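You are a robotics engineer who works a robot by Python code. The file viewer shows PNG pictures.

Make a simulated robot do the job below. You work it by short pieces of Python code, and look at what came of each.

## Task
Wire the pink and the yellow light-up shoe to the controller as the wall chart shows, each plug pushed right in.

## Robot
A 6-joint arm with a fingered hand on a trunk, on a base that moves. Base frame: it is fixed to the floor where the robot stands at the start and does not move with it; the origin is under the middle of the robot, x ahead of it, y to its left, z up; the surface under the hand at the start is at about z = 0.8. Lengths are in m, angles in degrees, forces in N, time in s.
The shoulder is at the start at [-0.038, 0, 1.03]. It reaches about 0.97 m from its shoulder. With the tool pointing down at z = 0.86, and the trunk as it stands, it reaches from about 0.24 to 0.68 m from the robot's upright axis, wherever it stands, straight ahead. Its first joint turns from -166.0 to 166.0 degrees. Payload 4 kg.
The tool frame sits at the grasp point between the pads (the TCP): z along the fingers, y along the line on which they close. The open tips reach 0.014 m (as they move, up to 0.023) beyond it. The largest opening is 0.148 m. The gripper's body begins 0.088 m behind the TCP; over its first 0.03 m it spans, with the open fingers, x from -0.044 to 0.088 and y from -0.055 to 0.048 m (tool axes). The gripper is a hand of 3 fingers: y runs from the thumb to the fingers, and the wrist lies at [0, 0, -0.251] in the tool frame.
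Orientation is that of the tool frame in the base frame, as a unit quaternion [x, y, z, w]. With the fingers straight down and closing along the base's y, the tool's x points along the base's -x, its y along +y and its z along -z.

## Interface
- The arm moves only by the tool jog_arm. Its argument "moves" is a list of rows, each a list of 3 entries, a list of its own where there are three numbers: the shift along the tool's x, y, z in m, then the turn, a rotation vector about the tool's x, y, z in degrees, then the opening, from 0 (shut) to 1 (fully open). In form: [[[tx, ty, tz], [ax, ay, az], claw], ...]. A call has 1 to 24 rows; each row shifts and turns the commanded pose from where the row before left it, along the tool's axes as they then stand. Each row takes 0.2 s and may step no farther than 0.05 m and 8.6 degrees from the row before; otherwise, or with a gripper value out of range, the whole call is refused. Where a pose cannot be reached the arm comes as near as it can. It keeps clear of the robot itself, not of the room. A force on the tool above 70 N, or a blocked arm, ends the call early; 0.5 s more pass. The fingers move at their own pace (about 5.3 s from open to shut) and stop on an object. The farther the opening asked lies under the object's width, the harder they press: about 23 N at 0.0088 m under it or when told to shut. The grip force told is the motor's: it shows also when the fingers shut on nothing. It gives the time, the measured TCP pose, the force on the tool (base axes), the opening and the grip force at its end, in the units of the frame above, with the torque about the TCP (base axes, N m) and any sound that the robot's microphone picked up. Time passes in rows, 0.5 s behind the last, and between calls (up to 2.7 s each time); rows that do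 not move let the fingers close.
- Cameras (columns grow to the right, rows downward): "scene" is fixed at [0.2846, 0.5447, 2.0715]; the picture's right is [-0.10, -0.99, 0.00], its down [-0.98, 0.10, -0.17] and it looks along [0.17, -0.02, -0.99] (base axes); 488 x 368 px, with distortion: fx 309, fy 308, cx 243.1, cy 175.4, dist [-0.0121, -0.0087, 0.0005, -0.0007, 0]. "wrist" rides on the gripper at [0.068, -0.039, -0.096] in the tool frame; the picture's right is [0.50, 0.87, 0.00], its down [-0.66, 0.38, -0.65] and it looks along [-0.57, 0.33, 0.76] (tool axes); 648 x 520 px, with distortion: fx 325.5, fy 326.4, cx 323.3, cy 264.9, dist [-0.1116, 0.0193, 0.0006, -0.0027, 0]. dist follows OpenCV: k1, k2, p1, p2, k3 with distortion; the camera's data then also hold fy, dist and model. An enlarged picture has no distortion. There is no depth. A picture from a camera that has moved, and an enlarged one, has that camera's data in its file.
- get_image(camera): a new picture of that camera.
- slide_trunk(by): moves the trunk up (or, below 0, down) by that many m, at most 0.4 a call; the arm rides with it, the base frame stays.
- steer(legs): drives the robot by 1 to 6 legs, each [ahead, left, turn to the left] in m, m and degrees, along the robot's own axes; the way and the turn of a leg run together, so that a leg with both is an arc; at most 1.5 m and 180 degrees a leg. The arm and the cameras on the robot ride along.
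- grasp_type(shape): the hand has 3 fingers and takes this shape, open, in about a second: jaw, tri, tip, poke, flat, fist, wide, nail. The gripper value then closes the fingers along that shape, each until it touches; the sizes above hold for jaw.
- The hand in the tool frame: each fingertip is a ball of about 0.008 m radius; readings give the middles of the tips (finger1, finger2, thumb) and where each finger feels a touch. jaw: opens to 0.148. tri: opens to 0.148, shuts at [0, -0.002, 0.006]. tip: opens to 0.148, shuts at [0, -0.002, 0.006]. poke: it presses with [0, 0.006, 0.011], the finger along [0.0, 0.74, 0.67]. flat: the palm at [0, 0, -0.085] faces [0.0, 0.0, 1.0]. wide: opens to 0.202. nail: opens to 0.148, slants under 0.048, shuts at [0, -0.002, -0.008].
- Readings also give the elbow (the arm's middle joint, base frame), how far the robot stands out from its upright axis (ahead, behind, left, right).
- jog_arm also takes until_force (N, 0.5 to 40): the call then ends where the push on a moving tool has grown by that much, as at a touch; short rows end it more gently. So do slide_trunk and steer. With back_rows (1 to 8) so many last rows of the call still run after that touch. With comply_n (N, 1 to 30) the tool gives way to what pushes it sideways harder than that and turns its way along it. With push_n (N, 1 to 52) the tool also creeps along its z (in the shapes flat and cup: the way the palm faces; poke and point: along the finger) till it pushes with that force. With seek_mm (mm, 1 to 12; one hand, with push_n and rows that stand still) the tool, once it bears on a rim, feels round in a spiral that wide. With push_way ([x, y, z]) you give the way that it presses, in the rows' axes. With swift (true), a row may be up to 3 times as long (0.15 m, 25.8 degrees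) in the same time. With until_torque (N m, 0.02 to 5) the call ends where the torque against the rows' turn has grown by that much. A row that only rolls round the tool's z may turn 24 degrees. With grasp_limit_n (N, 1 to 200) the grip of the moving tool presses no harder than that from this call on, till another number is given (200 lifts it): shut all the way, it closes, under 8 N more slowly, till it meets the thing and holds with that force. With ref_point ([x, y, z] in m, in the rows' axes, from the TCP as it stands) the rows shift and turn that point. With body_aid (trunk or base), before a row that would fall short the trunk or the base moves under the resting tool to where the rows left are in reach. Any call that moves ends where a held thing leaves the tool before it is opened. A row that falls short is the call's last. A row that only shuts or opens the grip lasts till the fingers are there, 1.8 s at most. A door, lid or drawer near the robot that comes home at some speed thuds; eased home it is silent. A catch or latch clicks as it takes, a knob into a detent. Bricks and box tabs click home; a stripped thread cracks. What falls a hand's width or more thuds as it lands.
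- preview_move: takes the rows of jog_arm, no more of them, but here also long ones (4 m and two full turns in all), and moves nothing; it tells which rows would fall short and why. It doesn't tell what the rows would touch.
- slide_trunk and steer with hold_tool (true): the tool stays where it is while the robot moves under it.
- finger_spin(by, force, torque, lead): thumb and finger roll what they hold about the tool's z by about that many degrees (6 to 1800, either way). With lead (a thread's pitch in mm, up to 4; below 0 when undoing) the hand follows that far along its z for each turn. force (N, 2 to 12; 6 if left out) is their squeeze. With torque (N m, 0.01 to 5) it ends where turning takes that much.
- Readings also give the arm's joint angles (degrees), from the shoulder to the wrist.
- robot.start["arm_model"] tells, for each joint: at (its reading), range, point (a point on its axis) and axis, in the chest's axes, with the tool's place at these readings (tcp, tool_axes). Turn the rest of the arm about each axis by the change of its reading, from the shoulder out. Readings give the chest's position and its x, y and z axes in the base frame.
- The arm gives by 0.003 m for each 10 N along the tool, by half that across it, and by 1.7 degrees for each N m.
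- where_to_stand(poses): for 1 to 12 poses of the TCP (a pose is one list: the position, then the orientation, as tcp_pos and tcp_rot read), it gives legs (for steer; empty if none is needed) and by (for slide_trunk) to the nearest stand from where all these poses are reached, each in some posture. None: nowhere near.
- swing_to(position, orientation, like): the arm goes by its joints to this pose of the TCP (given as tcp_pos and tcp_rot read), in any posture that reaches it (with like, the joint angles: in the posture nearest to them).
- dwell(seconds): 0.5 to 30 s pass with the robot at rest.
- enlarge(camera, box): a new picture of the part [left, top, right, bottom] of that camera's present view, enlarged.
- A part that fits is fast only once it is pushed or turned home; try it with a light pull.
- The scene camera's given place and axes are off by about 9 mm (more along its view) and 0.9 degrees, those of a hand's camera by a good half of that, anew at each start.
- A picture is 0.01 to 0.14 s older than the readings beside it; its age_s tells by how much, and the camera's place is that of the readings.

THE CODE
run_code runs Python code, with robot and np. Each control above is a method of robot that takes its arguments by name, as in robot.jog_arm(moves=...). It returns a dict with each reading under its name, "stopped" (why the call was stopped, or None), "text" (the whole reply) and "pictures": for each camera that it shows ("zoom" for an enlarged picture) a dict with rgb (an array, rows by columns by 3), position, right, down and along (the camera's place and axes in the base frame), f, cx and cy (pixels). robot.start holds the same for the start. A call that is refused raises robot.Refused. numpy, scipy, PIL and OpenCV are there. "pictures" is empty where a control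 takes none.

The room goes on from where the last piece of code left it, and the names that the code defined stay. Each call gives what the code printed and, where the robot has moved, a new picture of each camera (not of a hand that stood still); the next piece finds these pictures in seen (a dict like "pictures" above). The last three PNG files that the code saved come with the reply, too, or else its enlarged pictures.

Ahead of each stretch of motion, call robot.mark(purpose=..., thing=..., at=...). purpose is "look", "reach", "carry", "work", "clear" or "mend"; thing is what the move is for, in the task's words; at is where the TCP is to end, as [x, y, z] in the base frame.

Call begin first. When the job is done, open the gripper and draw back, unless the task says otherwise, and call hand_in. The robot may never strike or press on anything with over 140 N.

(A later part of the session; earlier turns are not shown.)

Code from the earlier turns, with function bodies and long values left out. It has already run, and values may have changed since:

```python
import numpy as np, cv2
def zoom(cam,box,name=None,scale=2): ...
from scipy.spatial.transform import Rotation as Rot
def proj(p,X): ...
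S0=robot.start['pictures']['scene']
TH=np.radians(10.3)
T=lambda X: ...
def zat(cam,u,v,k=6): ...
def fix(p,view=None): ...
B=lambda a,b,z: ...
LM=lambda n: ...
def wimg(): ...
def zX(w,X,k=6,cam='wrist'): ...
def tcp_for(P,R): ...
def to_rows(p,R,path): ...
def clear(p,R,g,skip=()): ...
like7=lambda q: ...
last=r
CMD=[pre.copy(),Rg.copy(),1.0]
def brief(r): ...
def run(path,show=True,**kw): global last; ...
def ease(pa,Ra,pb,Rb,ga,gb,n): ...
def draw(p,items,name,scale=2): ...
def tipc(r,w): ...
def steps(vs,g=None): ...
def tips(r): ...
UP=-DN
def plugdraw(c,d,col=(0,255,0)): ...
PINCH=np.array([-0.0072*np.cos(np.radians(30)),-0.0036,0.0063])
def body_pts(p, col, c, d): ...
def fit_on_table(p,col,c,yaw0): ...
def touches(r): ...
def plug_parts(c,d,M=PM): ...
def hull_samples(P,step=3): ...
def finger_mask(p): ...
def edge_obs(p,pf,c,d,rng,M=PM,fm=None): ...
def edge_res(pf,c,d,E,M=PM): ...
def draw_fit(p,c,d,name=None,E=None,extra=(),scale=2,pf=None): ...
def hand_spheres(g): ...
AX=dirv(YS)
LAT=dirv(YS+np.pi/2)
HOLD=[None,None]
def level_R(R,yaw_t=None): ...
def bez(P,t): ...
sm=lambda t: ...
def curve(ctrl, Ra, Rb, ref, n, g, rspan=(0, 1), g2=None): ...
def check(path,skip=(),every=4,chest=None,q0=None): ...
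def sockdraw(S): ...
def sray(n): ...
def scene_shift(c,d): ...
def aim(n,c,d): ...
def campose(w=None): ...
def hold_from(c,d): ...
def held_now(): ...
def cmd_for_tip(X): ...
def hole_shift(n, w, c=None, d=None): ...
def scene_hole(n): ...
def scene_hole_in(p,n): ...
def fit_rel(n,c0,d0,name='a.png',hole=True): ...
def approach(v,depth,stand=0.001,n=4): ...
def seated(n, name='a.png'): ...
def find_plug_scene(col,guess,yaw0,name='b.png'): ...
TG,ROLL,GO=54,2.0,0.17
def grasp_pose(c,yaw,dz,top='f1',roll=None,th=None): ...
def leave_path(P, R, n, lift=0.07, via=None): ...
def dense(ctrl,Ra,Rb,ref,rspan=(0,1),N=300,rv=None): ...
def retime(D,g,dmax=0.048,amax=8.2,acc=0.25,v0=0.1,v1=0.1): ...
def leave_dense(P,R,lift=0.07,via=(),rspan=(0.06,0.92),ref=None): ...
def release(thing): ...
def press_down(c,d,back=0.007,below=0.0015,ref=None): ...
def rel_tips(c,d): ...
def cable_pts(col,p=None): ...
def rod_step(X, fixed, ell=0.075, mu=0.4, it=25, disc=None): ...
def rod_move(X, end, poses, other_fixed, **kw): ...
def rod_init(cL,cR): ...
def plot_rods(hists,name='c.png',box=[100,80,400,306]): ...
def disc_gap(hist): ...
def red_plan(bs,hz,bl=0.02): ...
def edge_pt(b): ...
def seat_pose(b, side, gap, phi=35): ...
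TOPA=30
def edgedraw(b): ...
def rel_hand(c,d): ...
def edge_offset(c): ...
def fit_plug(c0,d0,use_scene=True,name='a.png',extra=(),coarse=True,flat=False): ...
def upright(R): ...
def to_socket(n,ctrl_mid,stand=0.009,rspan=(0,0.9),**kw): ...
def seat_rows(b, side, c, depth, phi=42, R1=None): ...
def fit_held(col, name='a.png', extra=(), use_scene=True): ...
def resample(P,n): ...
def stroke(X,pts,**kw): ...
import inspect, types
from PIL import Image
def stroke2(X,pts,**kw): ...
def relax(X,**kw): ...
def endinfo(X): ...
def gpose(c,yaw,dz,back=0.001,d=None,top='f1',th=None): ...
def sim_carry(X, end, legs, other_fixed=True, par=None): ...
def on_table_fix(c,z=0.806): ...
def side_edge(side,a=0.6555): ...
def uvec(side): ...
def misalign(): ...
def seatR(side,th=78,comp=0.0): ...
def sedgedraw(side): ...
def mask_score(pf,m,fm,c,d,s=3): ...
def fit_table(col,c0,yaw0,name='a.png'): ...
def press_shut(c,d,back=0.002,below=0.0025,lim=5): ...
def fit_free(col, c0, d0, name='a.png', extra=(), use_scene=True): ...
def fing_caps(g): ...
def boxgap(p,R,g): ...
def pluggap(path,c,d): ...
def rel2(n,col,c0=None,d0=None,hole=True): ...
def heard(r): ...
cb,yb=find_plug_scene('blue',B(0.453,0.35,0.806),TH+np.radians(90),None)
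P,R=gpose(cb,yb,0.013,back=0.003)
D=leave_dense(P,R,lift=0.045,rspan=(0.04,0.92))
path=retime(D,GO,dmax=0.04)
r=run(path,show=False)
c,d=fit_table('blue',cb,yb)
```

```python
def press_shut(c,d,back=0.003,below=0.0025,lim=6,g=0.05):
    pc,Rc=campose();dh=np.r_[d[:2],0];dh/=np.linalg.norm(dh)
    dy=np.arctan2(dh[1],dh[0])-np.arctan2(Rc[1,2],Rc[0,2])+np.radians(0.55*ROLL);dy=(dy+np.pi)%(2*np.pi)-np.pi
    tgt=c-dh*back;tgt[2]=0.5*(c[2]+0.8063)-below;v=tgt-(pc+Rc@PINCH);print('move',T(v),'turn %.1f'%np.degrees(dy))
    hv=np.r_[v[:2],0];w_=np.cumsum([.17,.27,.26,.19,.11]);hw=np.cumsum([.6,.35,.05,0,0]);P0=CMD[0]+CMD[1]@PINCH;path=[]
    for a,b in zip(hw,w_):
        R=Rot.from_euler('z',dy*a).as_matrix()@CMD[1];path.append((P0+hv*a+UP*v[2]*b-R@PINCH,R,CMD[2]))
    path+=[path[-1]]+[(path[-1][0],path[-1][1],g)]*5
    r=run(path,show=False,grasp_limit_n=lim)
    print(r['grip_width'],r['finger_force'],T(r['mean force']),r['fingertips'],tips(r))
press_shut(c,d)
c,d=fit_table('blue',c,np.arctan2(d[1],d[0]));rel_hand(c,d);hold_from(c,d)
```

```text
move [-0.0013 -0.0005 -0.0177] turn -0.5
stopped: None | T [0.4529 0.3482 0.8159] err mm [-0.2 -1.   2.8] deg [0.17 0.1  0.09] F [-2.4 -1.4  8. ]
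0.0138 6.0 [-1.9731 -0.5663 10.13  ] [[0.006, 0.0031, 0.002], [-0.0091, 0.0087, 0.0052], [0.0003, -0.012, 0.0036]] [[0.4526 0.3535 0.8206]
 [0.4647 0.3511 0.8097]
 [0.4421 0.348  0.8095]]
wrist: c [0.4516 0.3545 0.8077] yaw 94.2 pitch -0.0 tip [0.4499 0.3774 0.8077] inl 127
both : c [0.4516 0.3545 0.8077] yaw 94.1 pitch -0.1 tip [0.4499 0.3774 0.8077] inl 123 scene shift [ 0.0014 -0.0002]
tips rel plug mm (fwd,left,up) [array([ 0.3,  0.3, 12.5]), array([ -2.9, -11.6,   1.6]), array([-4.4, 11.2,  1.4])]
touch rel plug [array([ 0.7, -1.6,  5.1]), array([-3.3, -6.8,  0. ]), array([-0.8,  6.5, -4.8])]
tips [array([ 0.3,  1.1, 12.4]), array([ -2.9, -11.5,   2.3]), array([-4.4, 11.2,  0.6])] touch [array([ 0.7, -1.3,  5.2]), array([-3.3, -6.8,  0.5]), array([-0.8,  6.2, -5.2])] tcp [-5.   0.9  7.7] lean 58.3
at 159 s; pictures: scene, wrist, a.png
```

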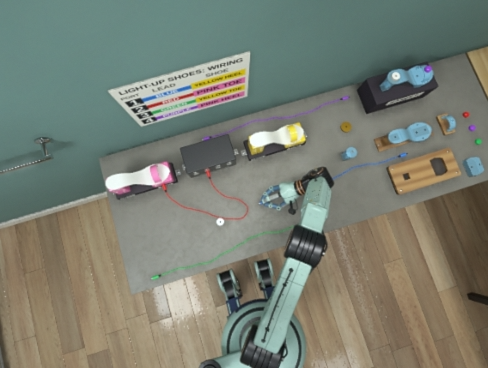

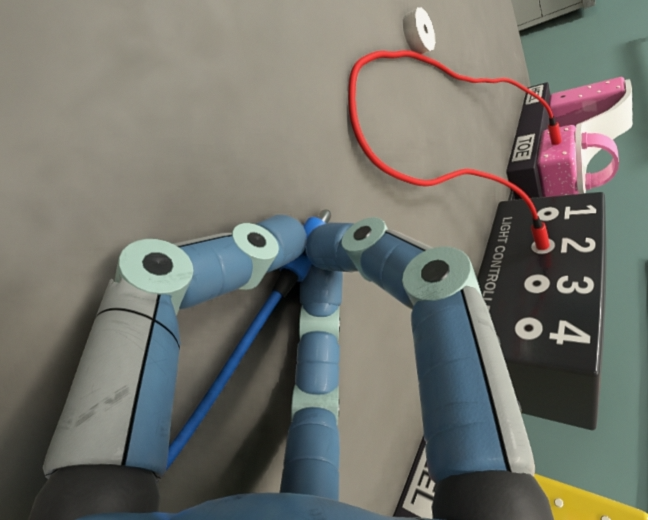

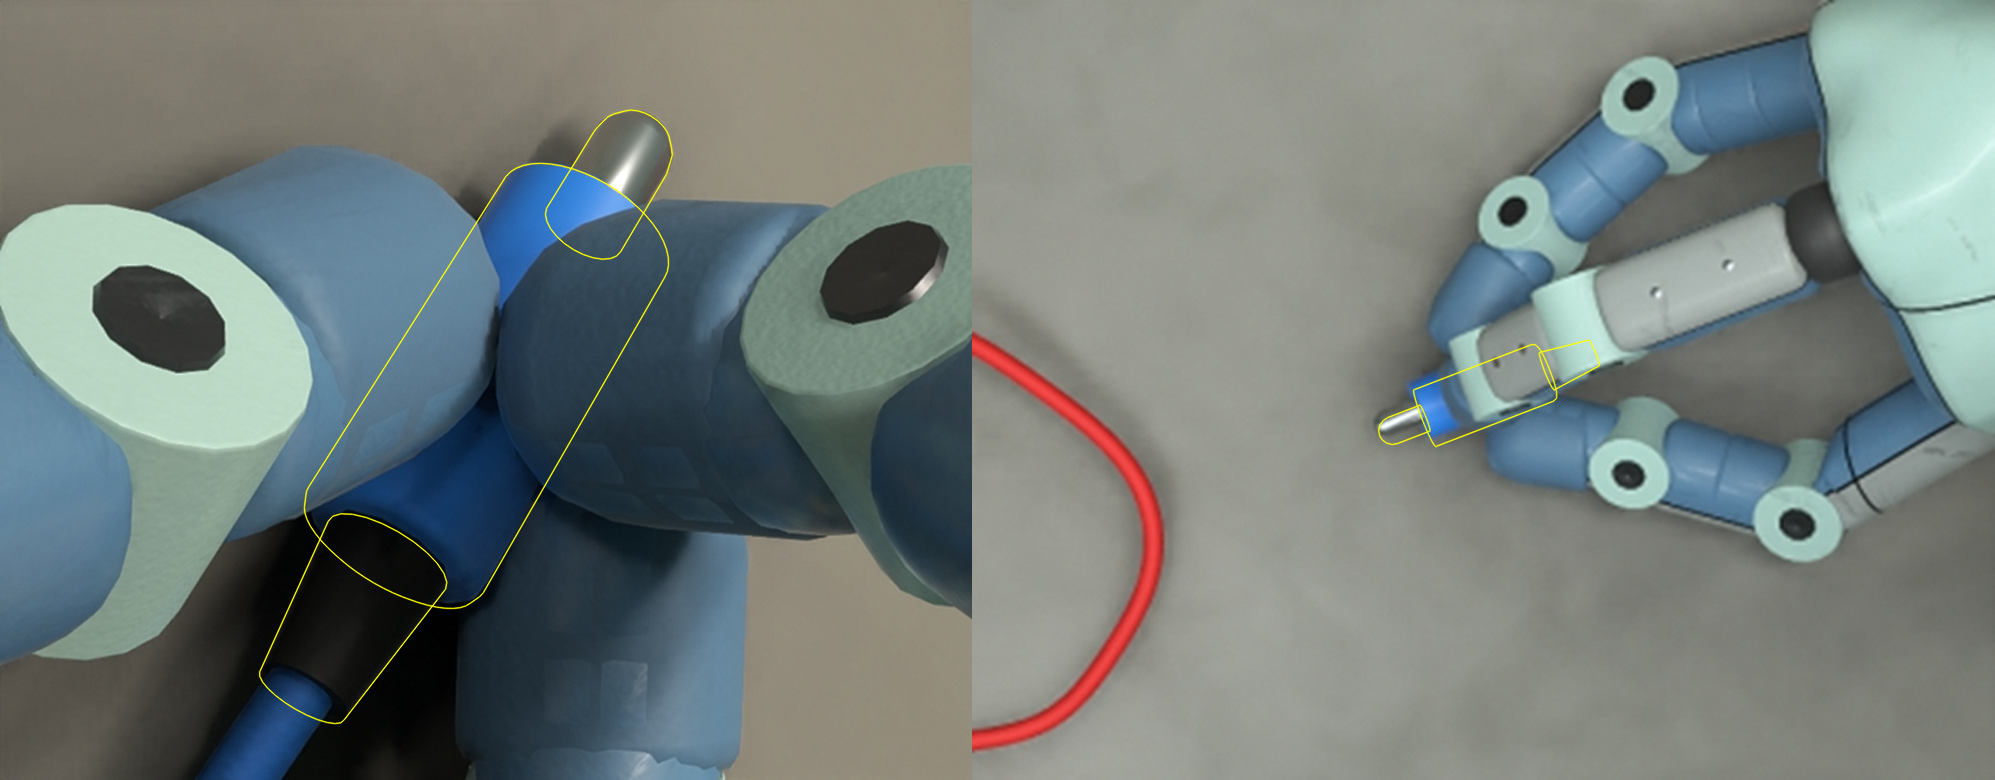

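```python
robot.mark(purpose='carry',thing='blue lead, left plug, to port 1 by way of the controller edge',at=[float(x) for x in LM('p1')-AX*0.02])
r=run(steps([UP*0.003,UP*0.006,UP*0.008+LAT*0.001,UP*0.008+LAT*0.003+AX*0.002,UP*0.005+LAT*0.003+AX*0.002]),show=False);print(r['grip_width'],r['finger_force'],r['fingertips'])
c,d=fit_free('blue',*held_now())
```

```text
stopped: None | T [0.4572 0.3566 0.8442] err mm [0.2 0.3 1.1] deg [ 0.09 -0.03  0.09] F [-0.1  0.1 -0.4]
0.0109 2.7 [[0.0072, 0.0049, 0.0042], [-0.0099, 0.0081, 0.0066], [-0.0006, -0.013, 0.0055]]
wrist: c [0.4568 0.362  0.8332] yaw 91.6 pitch -0.2 tip [0.4562 0.385  0.8331] inl 152
both : c [0.4568 0.362  0.8332] yaw 91.6 pitch -0.1 tip [0.4562 0.385  0.8331] inl 144 scene shift [ 0.0011 -0.0001]
tips [array([ 1.9, -0.5, 16. ]), array([ -3.1, -11.8,   3.6]), array([-5.2, 11.1,  2. ])] touch [None, array([-3.3, -6.1,  0.3]), array([-5.2,  5.3,  1.5])] tcp [-6.3  0.2 10.9] lean 58.3
at 160 s; pictures: scene, wrist, a.png
```

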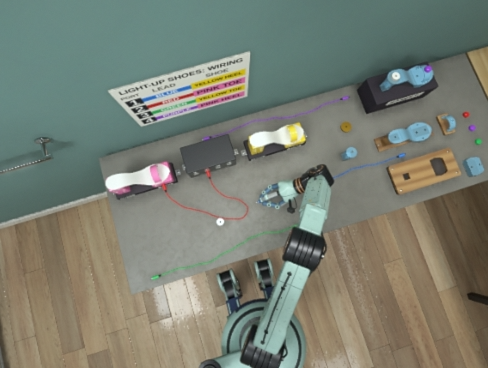

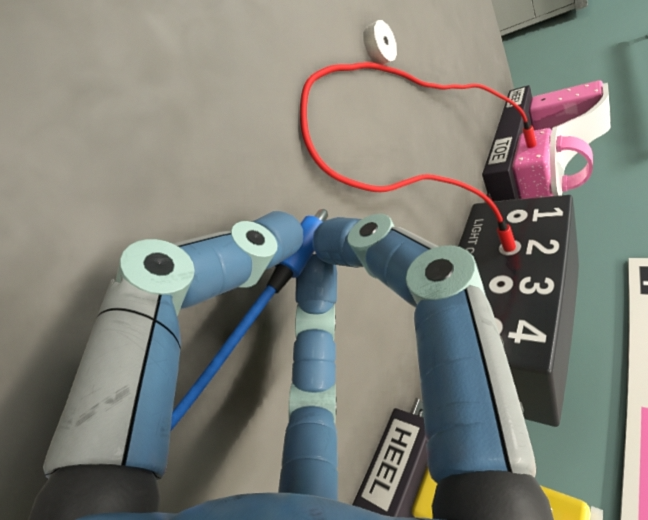

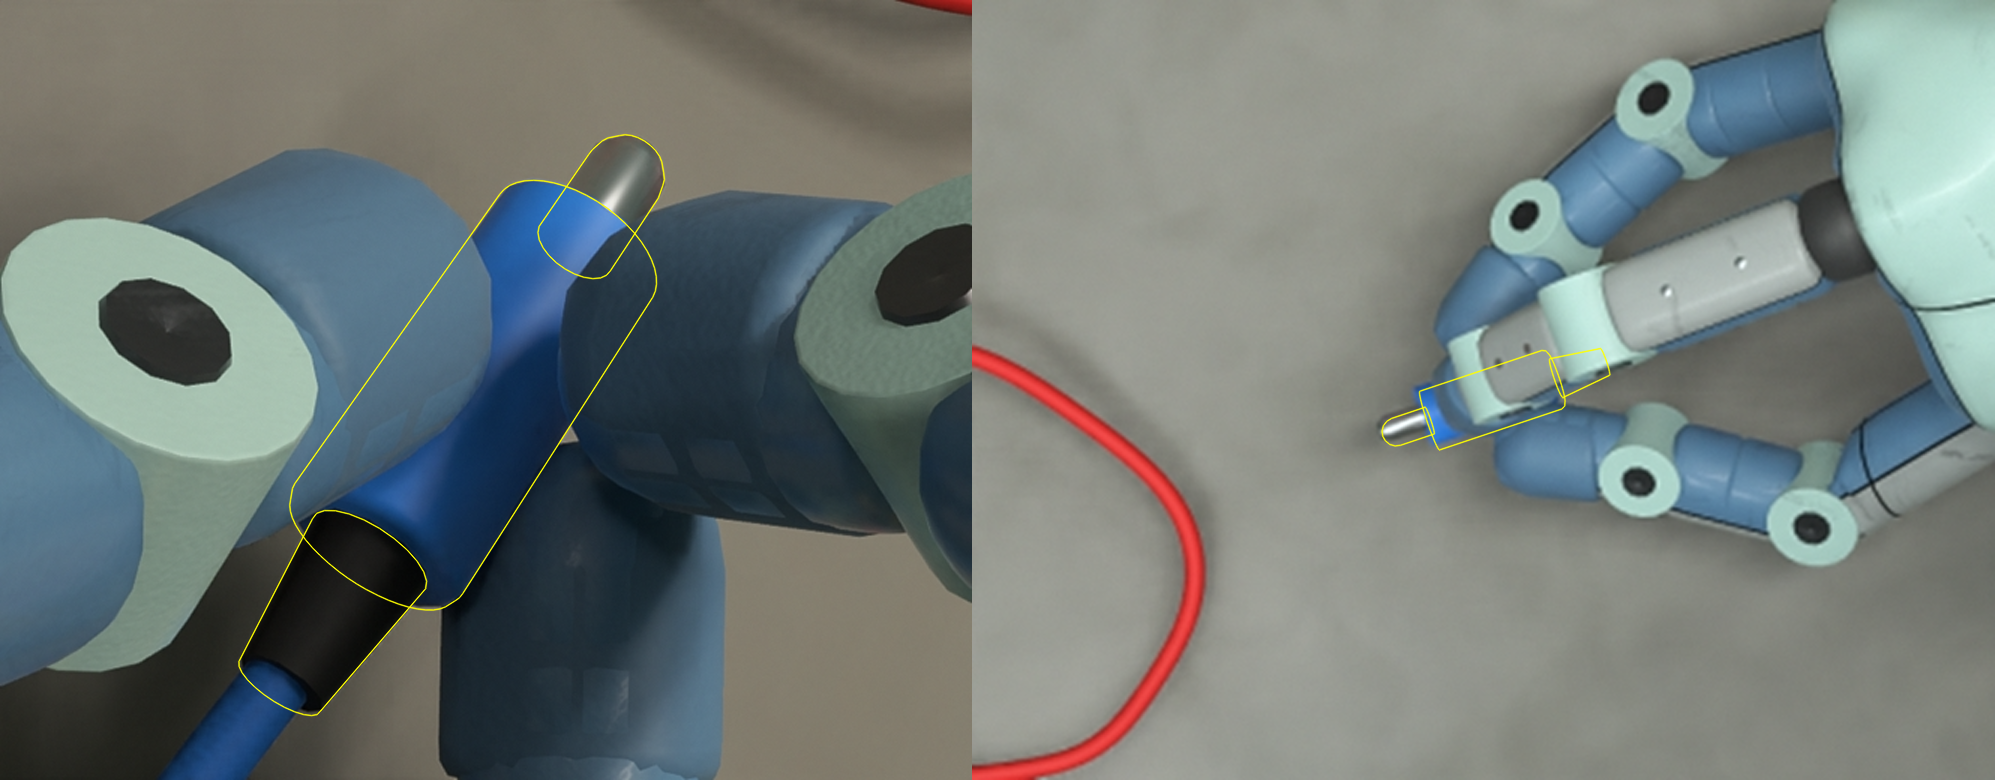

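```python
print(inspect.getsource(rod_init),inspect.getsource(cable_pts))
PAR=[{'ell':0.05,'mu':0.5},{'ell':0.065,'mu':0.4}]
pz=zoom('scene',[260,110,420,230],'b.png')
cp=cable_pts('blue',pz);print(cp.shape)
```

```text
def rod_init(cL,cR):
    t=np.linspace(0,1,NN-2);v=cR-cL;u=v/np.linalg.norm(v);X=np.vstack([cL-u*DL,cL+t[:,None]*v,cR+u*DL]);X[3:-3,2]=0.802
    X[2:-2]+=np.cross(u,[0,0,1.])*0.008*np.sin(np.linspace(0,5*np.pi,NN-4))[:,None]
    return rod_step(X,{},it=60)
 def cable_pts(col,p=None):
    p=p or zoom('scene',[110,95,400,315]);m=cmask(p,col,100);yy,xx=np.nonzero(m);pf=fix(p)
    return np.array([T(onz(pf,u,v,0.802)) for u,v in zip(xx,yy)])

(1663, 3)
at 160 s; pictures: b.png
```

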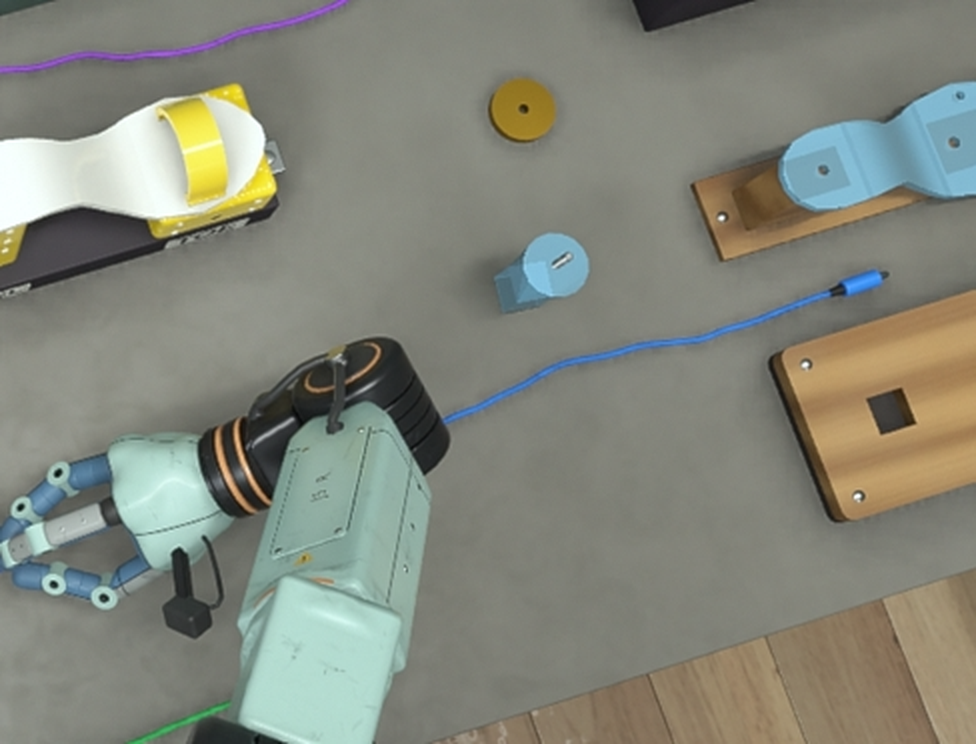

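```python
ZE=0.9052
side=1;Rb=seatR(side,76,0)
c0=CMD[0]+CMD[1]@HOLD[0];c1=side_edge(side)+uvec(side)*0.018
D=dense([c0,B(0.48,0.45,0.90),B(0.56,0.60,0.97),c1+uvec(side)*0.02+UP*0.012-AX*0.012,c1],CMD[1],Rb,HOLD[0],rspan=(0.03,0.95))
path=retime(D,CMD[2],dmax=0.03,amax=6.5,acc=0.2,v0=0.25)
Q=check(path,skip=('table',))
r=run(path,show=False);print(r['grip_width'],r['finger_force'],r['fingertips'])
if not r['stopped']: c,d=fit_free('blue',*held_now(),extra=sedgedraw(side))
```

```text
rows 21 step 0.025 6.2 ikerr 0.0 margin [126.  69.  10.  29.  22.  81.] min|J5| 48 max dq 17 end [-21.  33. 117.  33. -64.   2.] clear (0.0145, 'tip2', 'ctrl') at row 20
stopped: None | T [0.647  0.6339 0.9232] err mm [ 0.8  0.4 -0.8] deg [ 0.33  0.   -0.01] F [-0.4  0.4 -0.5]
0.0118 2.4 [[0.0078, 0.0036, 0.0039], [-0.0103, 0.0086, 0.0056], [0.0003, -0.0113, 0.005]]
wrist: c [0.6566 0.6281 0.9192] yaw 19.1 pitch 13.7 tip [0.6777 0.6354 0.9246] inl 169
both : c [0.6567 0.628  0.9192] yaw 19.1 pitch 13.7 tip [0.6778 0.6354 0.9246] inl 167 scene shift [0.0004 0.0004]
tips [array([ 2.7,  1.9, 15. ]), array([ -4.7, -11.6,   4.1]), array([-4.1, 11. ,  2.6])] touch [None, array([-3.7, -5.5,  1.1]), array([-4.6,  5.3,  0.3])] tcp [-5.6  1.5 10.4] lean 53.1
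at 165 s; pictures: scene, wrist, a.png
```

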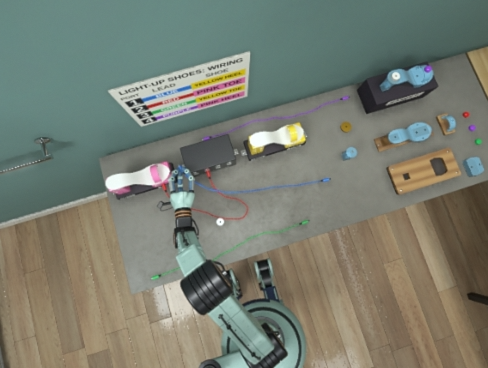

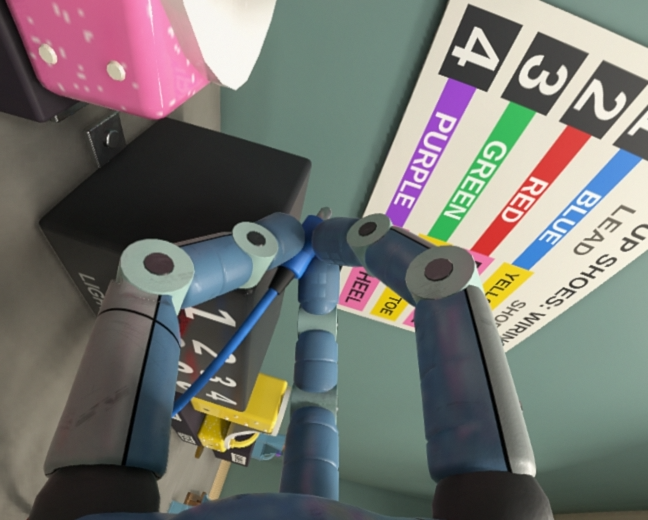

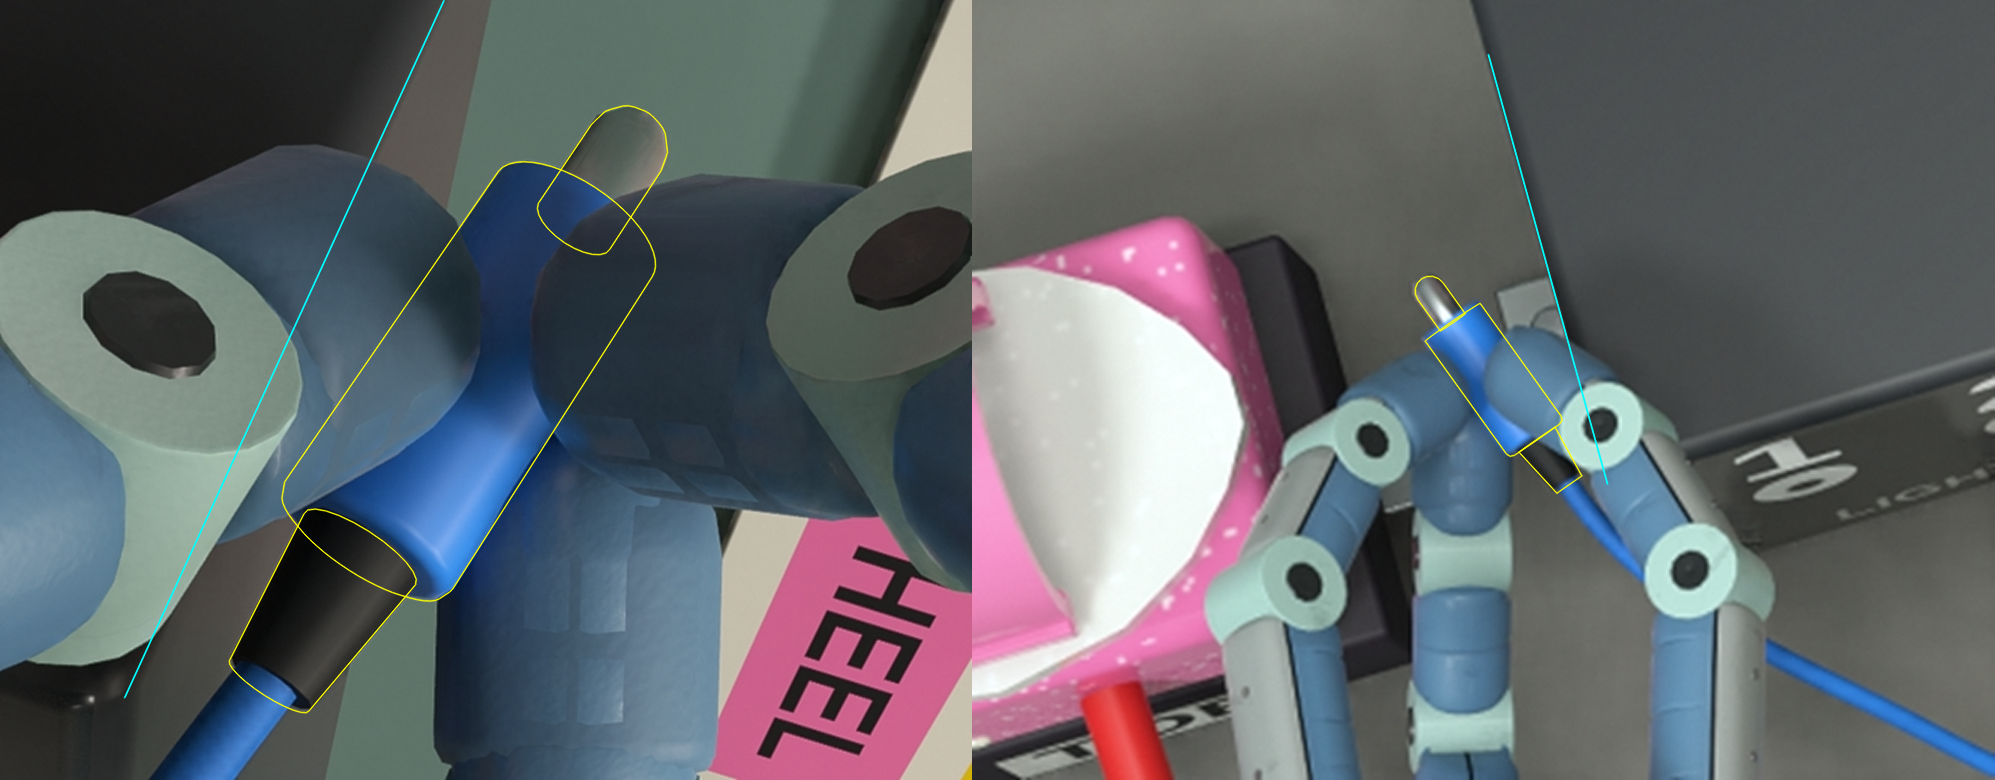

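```python
def edge_state(side,c,d):
    u=uvec(side);w=(side*LAT-UP)/np.sqrt(2);pc,Rc=campose();tp=np.array([pc+Rc@t for t in last['fingertips']]);ix=[1,2] if TOPA==30 else [0,1]
    m=tp[ix].mean(0);q=c+d*((m-c)@d);E=side_edge(side,T(q)[0])
    print('pinch a %.4f u %.1f w %.1f | tilt u %.1f w %.1f | tips (u,w)'%(T(q)[0],(q-E)@u*1000,(q-E)@w*1000,np.degrees(np.arcsin(d@u)),np.degrees(np.arcsin(d@w))),[(round((t-E)@u*1000,1),round((t-E)@w*1000,1)) for t in tp])
    return q,m
q,m=edge_state(side,c,d);u=uvec(side)
v=side_edge(side,0.6462)+u*0.004-q;vu=u*(v@u);vh=v-vu;print(T(v))
path=steps([vh*a+vu*b for a,b in zip([.35,.4,.2,.05,0,0],[.12,.2,.22,.2,.15,.11])]+[v*0])
r=run(path,show=False);print(r['grip_width'],r['finger_force'],r['fingertips'],touches(r))
c0,d0=held_now();c,d=fit_free('blue',c0+u*0.0005,AX*0.997+u*0.07,extra=sedgedraw(side));edge_state(side,c,d)
```

```text
pinch a 0.6526 u 17.4 w -0.9 | tilt u 22.9 w 3.2 | tips (u,w) [(np.float64(34.0), np.float64(0.1)), (np.float64(20.3), np.float64(-12.8)), (np.float64(20.6), np.float64(9.8))]
[-0.0064 -0.0088 -0.0101]
stopped: None | T [0.6413 0.6265 0.9141] err mm [1.5 1.8 0.2] deg [ 0.33  0.   -0.01] F [1.  3.4 2.1]
0.011 6.0 [[0.0067, 0.003, 0.0026], [-0.0064, 0.0096, 0.0051], [0.0003, -0.0113, 0.005]] [array([0.6474, 0.6253, 0.9146]), array([0.6468, 0.6188, 0.9146]), array([0.6444, 0.6245, 0.9054])]
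wrist: c [0.6516 0.6219 0.911 ] yaw 12.8 pitch 5.4 tip [0.674  0.6269 0.9132] inl 174
both : c [0.6517 0.6218 0.911 ] yaw 12.8 pitch 5.4 tip [0.674  0.6269 0.9132] inl 170 scene shift [-0.     -0.0005]
tips [array([-2.3,  2.6, 13.1]), array([-4.8, -9.8,  5.3]), array([-4.9, 11.5,  0.2])] touch [array([-2.2,  0.2,  6. ]), array([-4.2, -4.5,  2. ]), array([-6.2,  6. , -0.8])] tcp [-8.   2.2  7.7] lean 63.1
pinch a 0.6470 u 7.8 w 0.3 | tilt u 12.7 w 5.0 | tips (u,w) [(np.float64(21.3), np.float64(2.0)), (np.float64(12.4), np.float64(-9.9)), (np.float64(8.8), np.float64(11.7))]
at 167 s; pictures: scene, wrist, a.png
```

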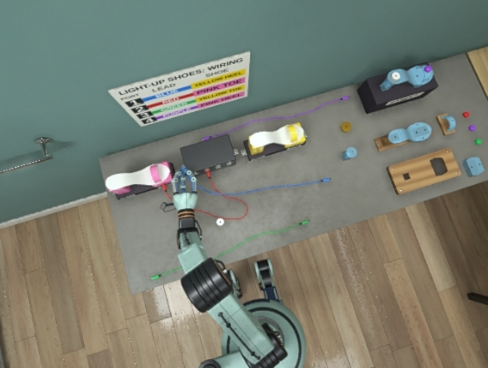

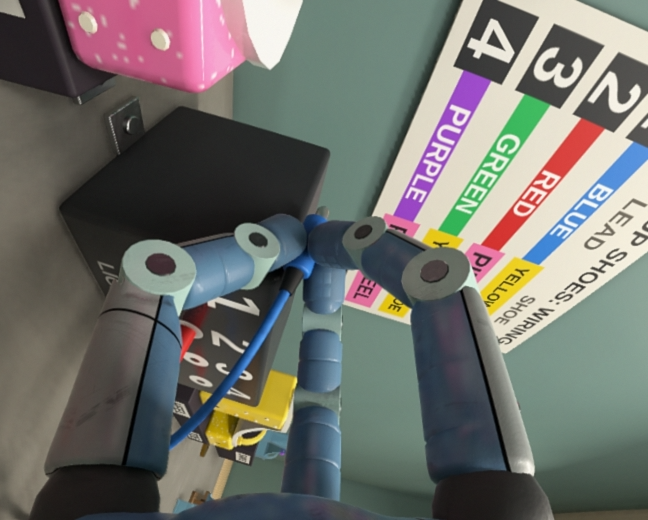

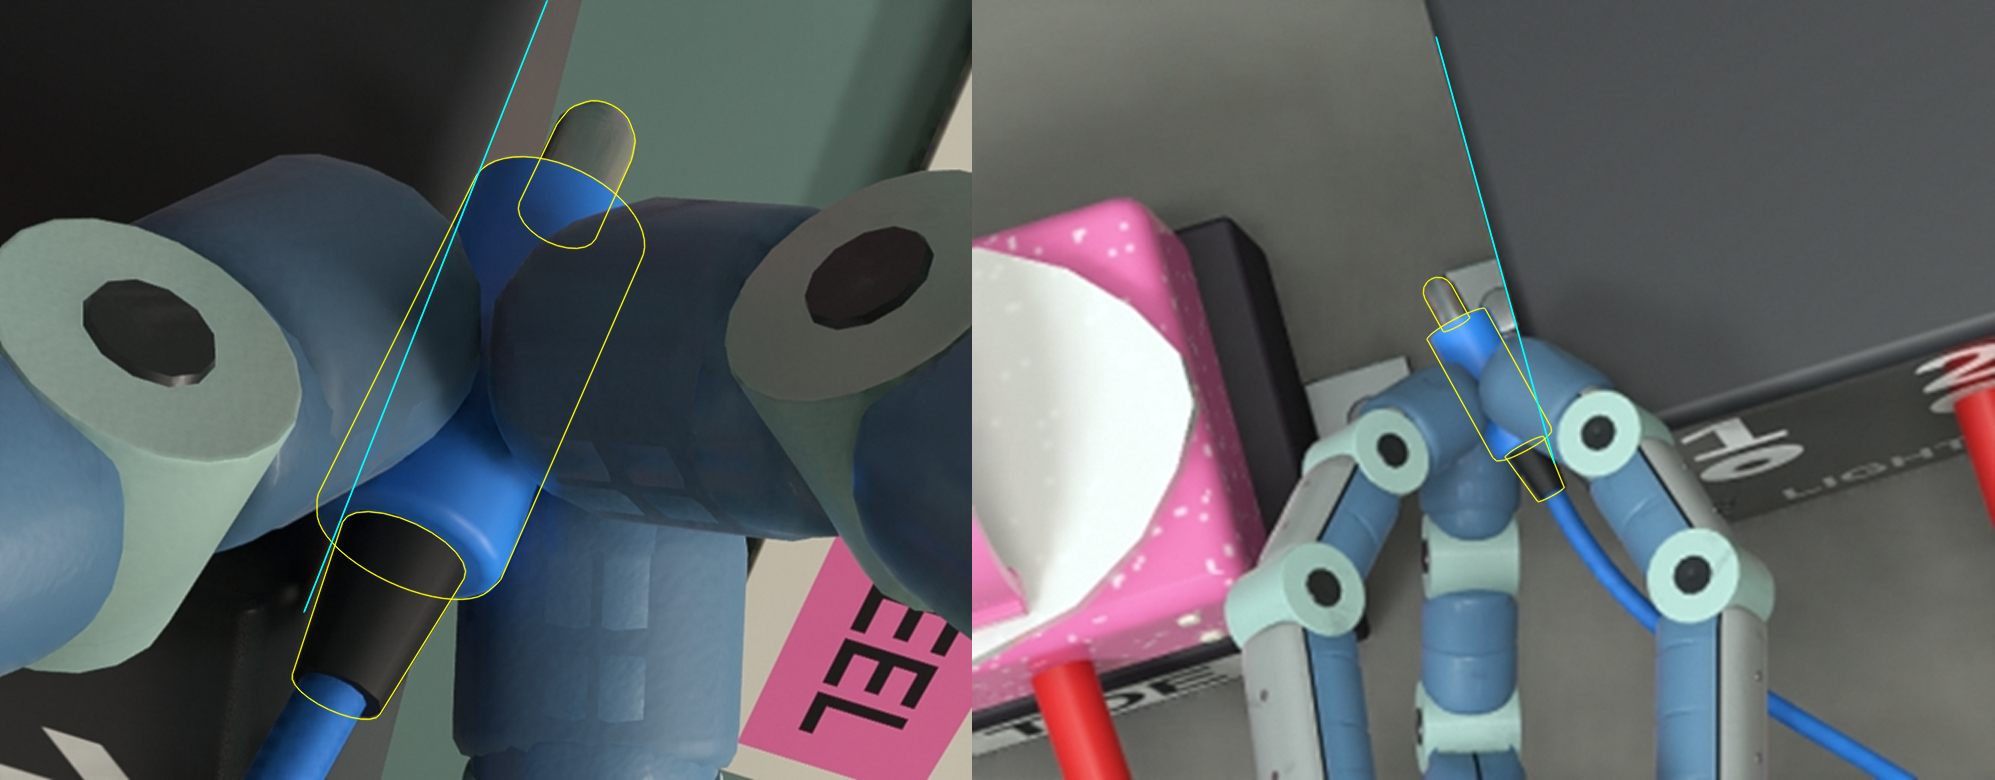

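```python
wv=(side*LAT-UP)/np.sqrt(2)
path=steps([u*0,-u*0.0005]+[-u*0.0012-wv*0.00016]*5+[u*0]*2)
r=run(path,show=False,grasp_limit_n=1.5);print(r['grip_width'],r['finger_force'],r['fingertips'],T(r['mean force']),touches(r))
c,d=fit_free('blue',side_edge(side,0.652)+u*0.006,AX,extra=sedgedraw(side));_=edge_state(side,c,d)
```

```text
stopped: None | T [0.6389 0.6215 0.9101] err mm [-0.8  1.9  0.2] deg [ 0.22 -0.01  0.11] F [-0.3  1.5  0.5]
0.0113 1.8 [[0.01, 0.0065, 0.0047], [-0.0114, 0.0077, 0.0056], [-0.0005, -0.0134, 0.0072]] [-0.069   1.3542  0.82  ] [array([0.6477, 0.6245, 0.9122]), array([0.6434, 0.614 , 0.9112]), array([0.6431, 0.6221, 0.9034])]
wrist: c [0.6511 0.619  0.908 ] yaw 3.0 pitch -2.2 tip [0.6741 0.6202 0.9072] inl 137
both : c [0.6511 0.619  0.908 ] yaw 3.1 pitch -2.2 tip [0.6741 0.6202 0.9072] inl 136 scene shift [0.001  0.0011]
tips [array([-3.9, -0.4, 12.7]), array([ -8.2, -12.2,  -4.7]), array([-5.4, 11.4, -6.6])] touch [array([-2.5,  0.8,  5.8]), array([-7.4, -6.1, -1.9]), array([-6.9,  5.2, -2.3])] tcp [-11.4   0.5   2.3] lean 75.4
pinch a 0.6444 u 4.7 w 0.4 | tilt u 0.5 w 3.5 | tips (u,w) [(np.float64(17.4), np.float64(-0.6)), (np.float64(-0.7), np.float64(-11.6)), (np.float64(-1.2), np.float64(12.2))]
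at 169 s; pictures: scene, wrist, a.png
```

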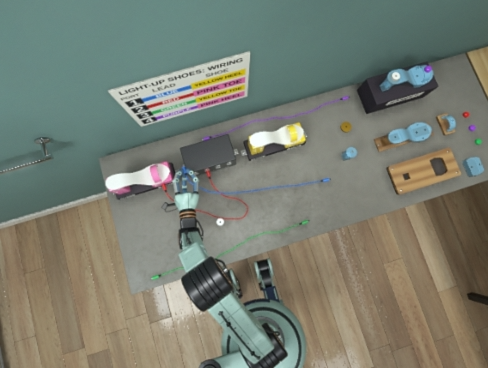

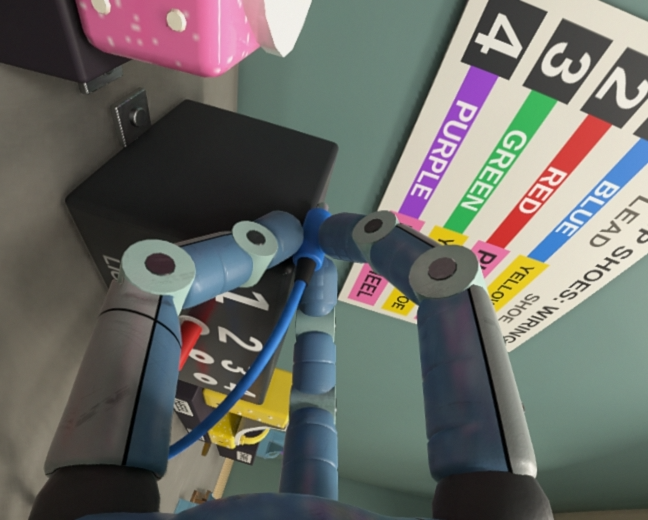

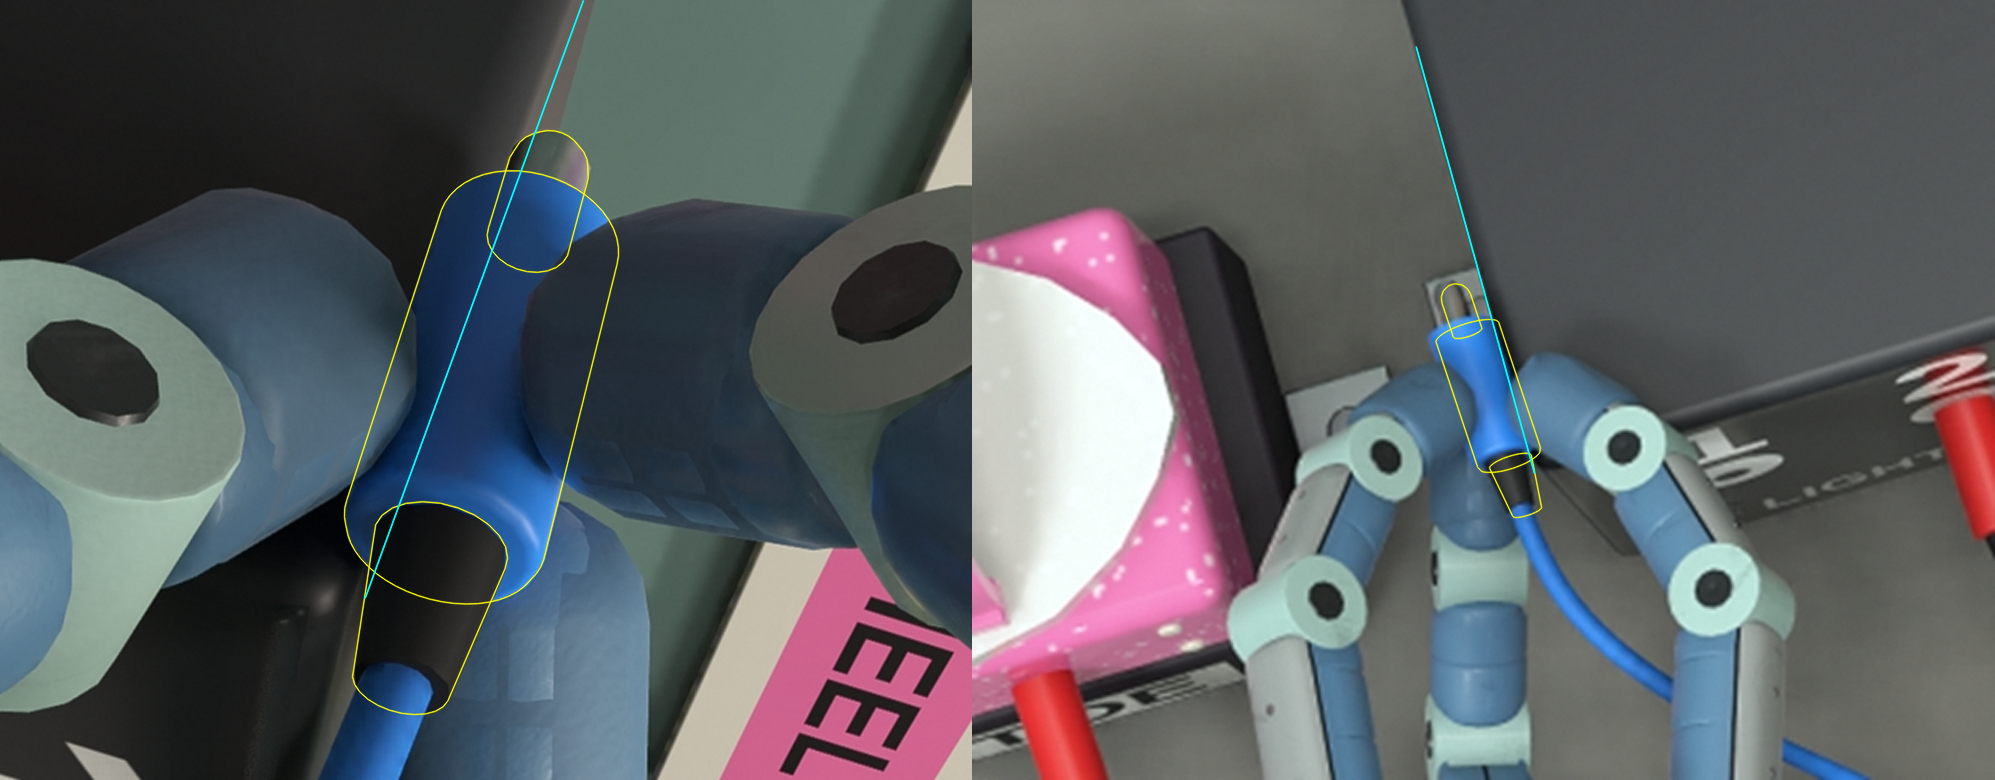

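```python
def edge_to_socket(n,side,mid=(),stand=0.009,dmax=0.02):
    u=uvec(side);Rb=upright(CMD[1]);c0=CMD[0]+CMD[1]@HOLD[0];c1=LM(n)-AX*(0.023+stand)+UP*0.0005
    D=dense([c0,c0+u*0.025-AX*0.004,c0+u*0.015-AX*0.075]+list(mid)+[c1-AX*0.025+UP*0.008,c1],CMD[1],Rb,HOLD[0],rspan=(0.12,0.95))
    path=steps([u*0.0002,u*0.0004],g=0.0)+retime(D,0.0,dmax=dmax,amax=6.5,acc=0.25,v0=0.15);check(path[3:]);return path
path=edge_to_socket('p1',side)
r=run(path,show=False,grasp_limit_n=8);print(r['grip_width'],r['finger_force'],r['fingertips'])
if not r['stopped']: v,c,d=rel2('p1','blue')
```

```text
rows 11 step 0.016 6.3 ikerr 0.0 margin [142.  82.  16. 131.  43. 117.] min|J5| 66 max dq 8 end [-13.  36. 129.  17. -72.  55.] clear (0.0044, 'tip2', 'ctrl') at row 0
stopped: None | T [0.5926 0.5857 0.8589] err mm [0.7 0.9 1.4] deg [-0.04  0.02  0.21] F [ 0.6 -0.3 -0.8]
0.0112 5.8 [[0.0099, 0.0036, 0.0041], [-0.0088, 0.0096, 0.0062], [0.0, -0.0118, 0.0046]]
wrist: c [0.6044 0.5844 0.8561] yaw 1.4 pitch -1.1 tip [0.6274 0.585  0.8556] inl 118
tips [array([-4.6,  1.9, 11.2]), array([ -6.7, -12.8,  -1.9]), array([-7. , 10.2, -5. ])] touch [array([-4.4,  0.8,  5.9]), array([-7.2, -5.9, -1. ]), array([-7. ,  4.4, -3. ])] tcp [-11.    0.4   2. ] lean 76.2
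whole [-0.2 -1.   0.8] socket-tip mm [ 7.7 -1.5 -0.1] yaw 1.2 pitch -1.1
at 172 s; pictures: scene, wrist, a.png
```

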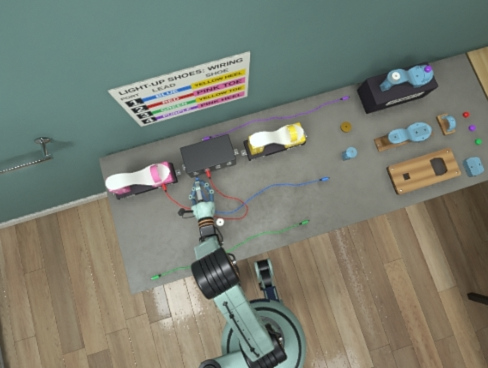

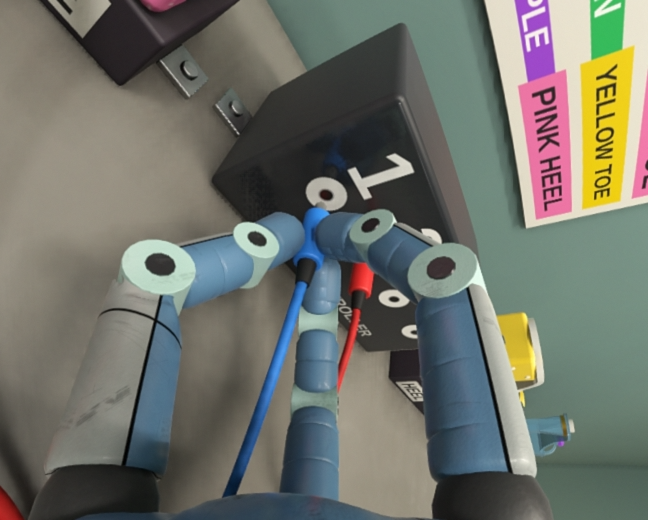

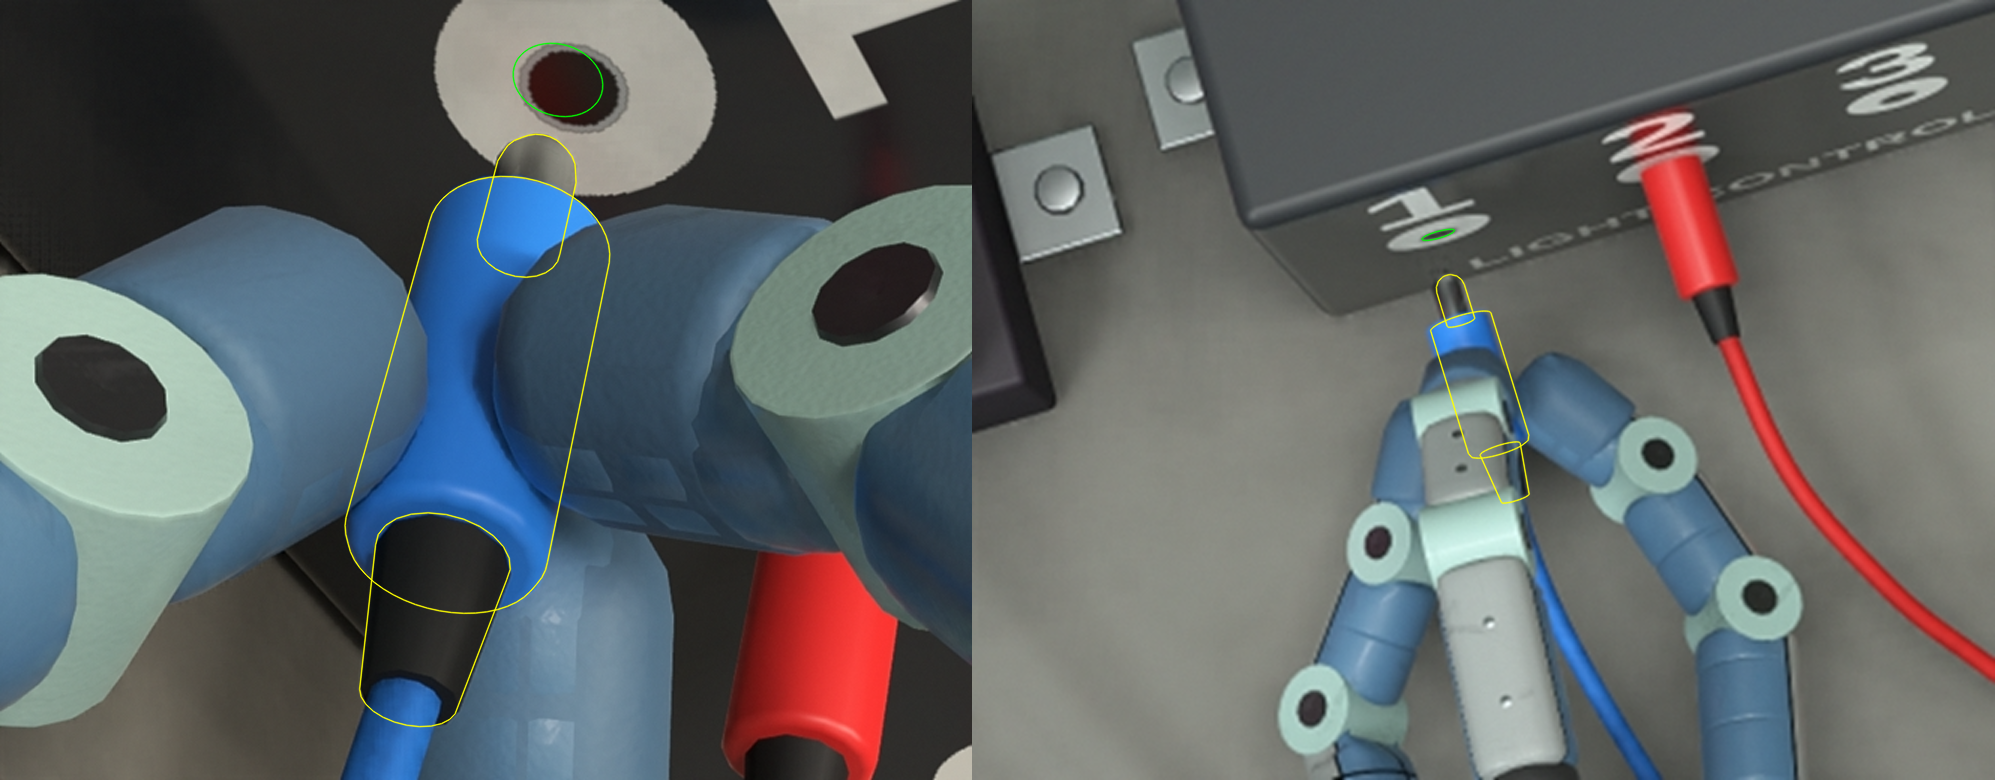

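```python
def mouth(n,col,v,depth=0.003):
    robot.mark(purpose='work',thing=col+' plug into '+n,at=[float(x) for x in CMD[0]+v+AX*0.0096])
    r=run(approach(v,depth),show=False);print(r['grip_width'],r['finger_force'],r['fingertips'])
def look_mouth(n):
    S=LM(n);w=wimg();zw=zX(w,S-AX*0.008,k=6);zs=zat('scene',*proj(fix(S0),S-AX*0.013),k=14)
    Image.fromarray(np.hstack([cv2.resize(zw['rgb'],(778,624),interpolation=cv2.INTER_CUBIC),cv2.resize(zs['rgb'],(818,624),interpolation=cv2.INTER_CUBIC)])).save('a.png')
mouth('port 1','blue',v+LAT*0.0003);look_mouth('p1')
```

```text
stopped: None | T [0.6035 0.5852 0.8566] err mm [ 0.8  0.9 -0.1] deg [ 0.21 -0.03  0.2 ] F [-1.5 -1.1 -1. ]
0.0112 5.3 [[0.0094, 0.0053, 0.0046], [-0.0088, 0.0096, 0.0062], [0.0, -0.0118, 0.0046]]
at 174 s; pictures: scene, wrist, a.png
```

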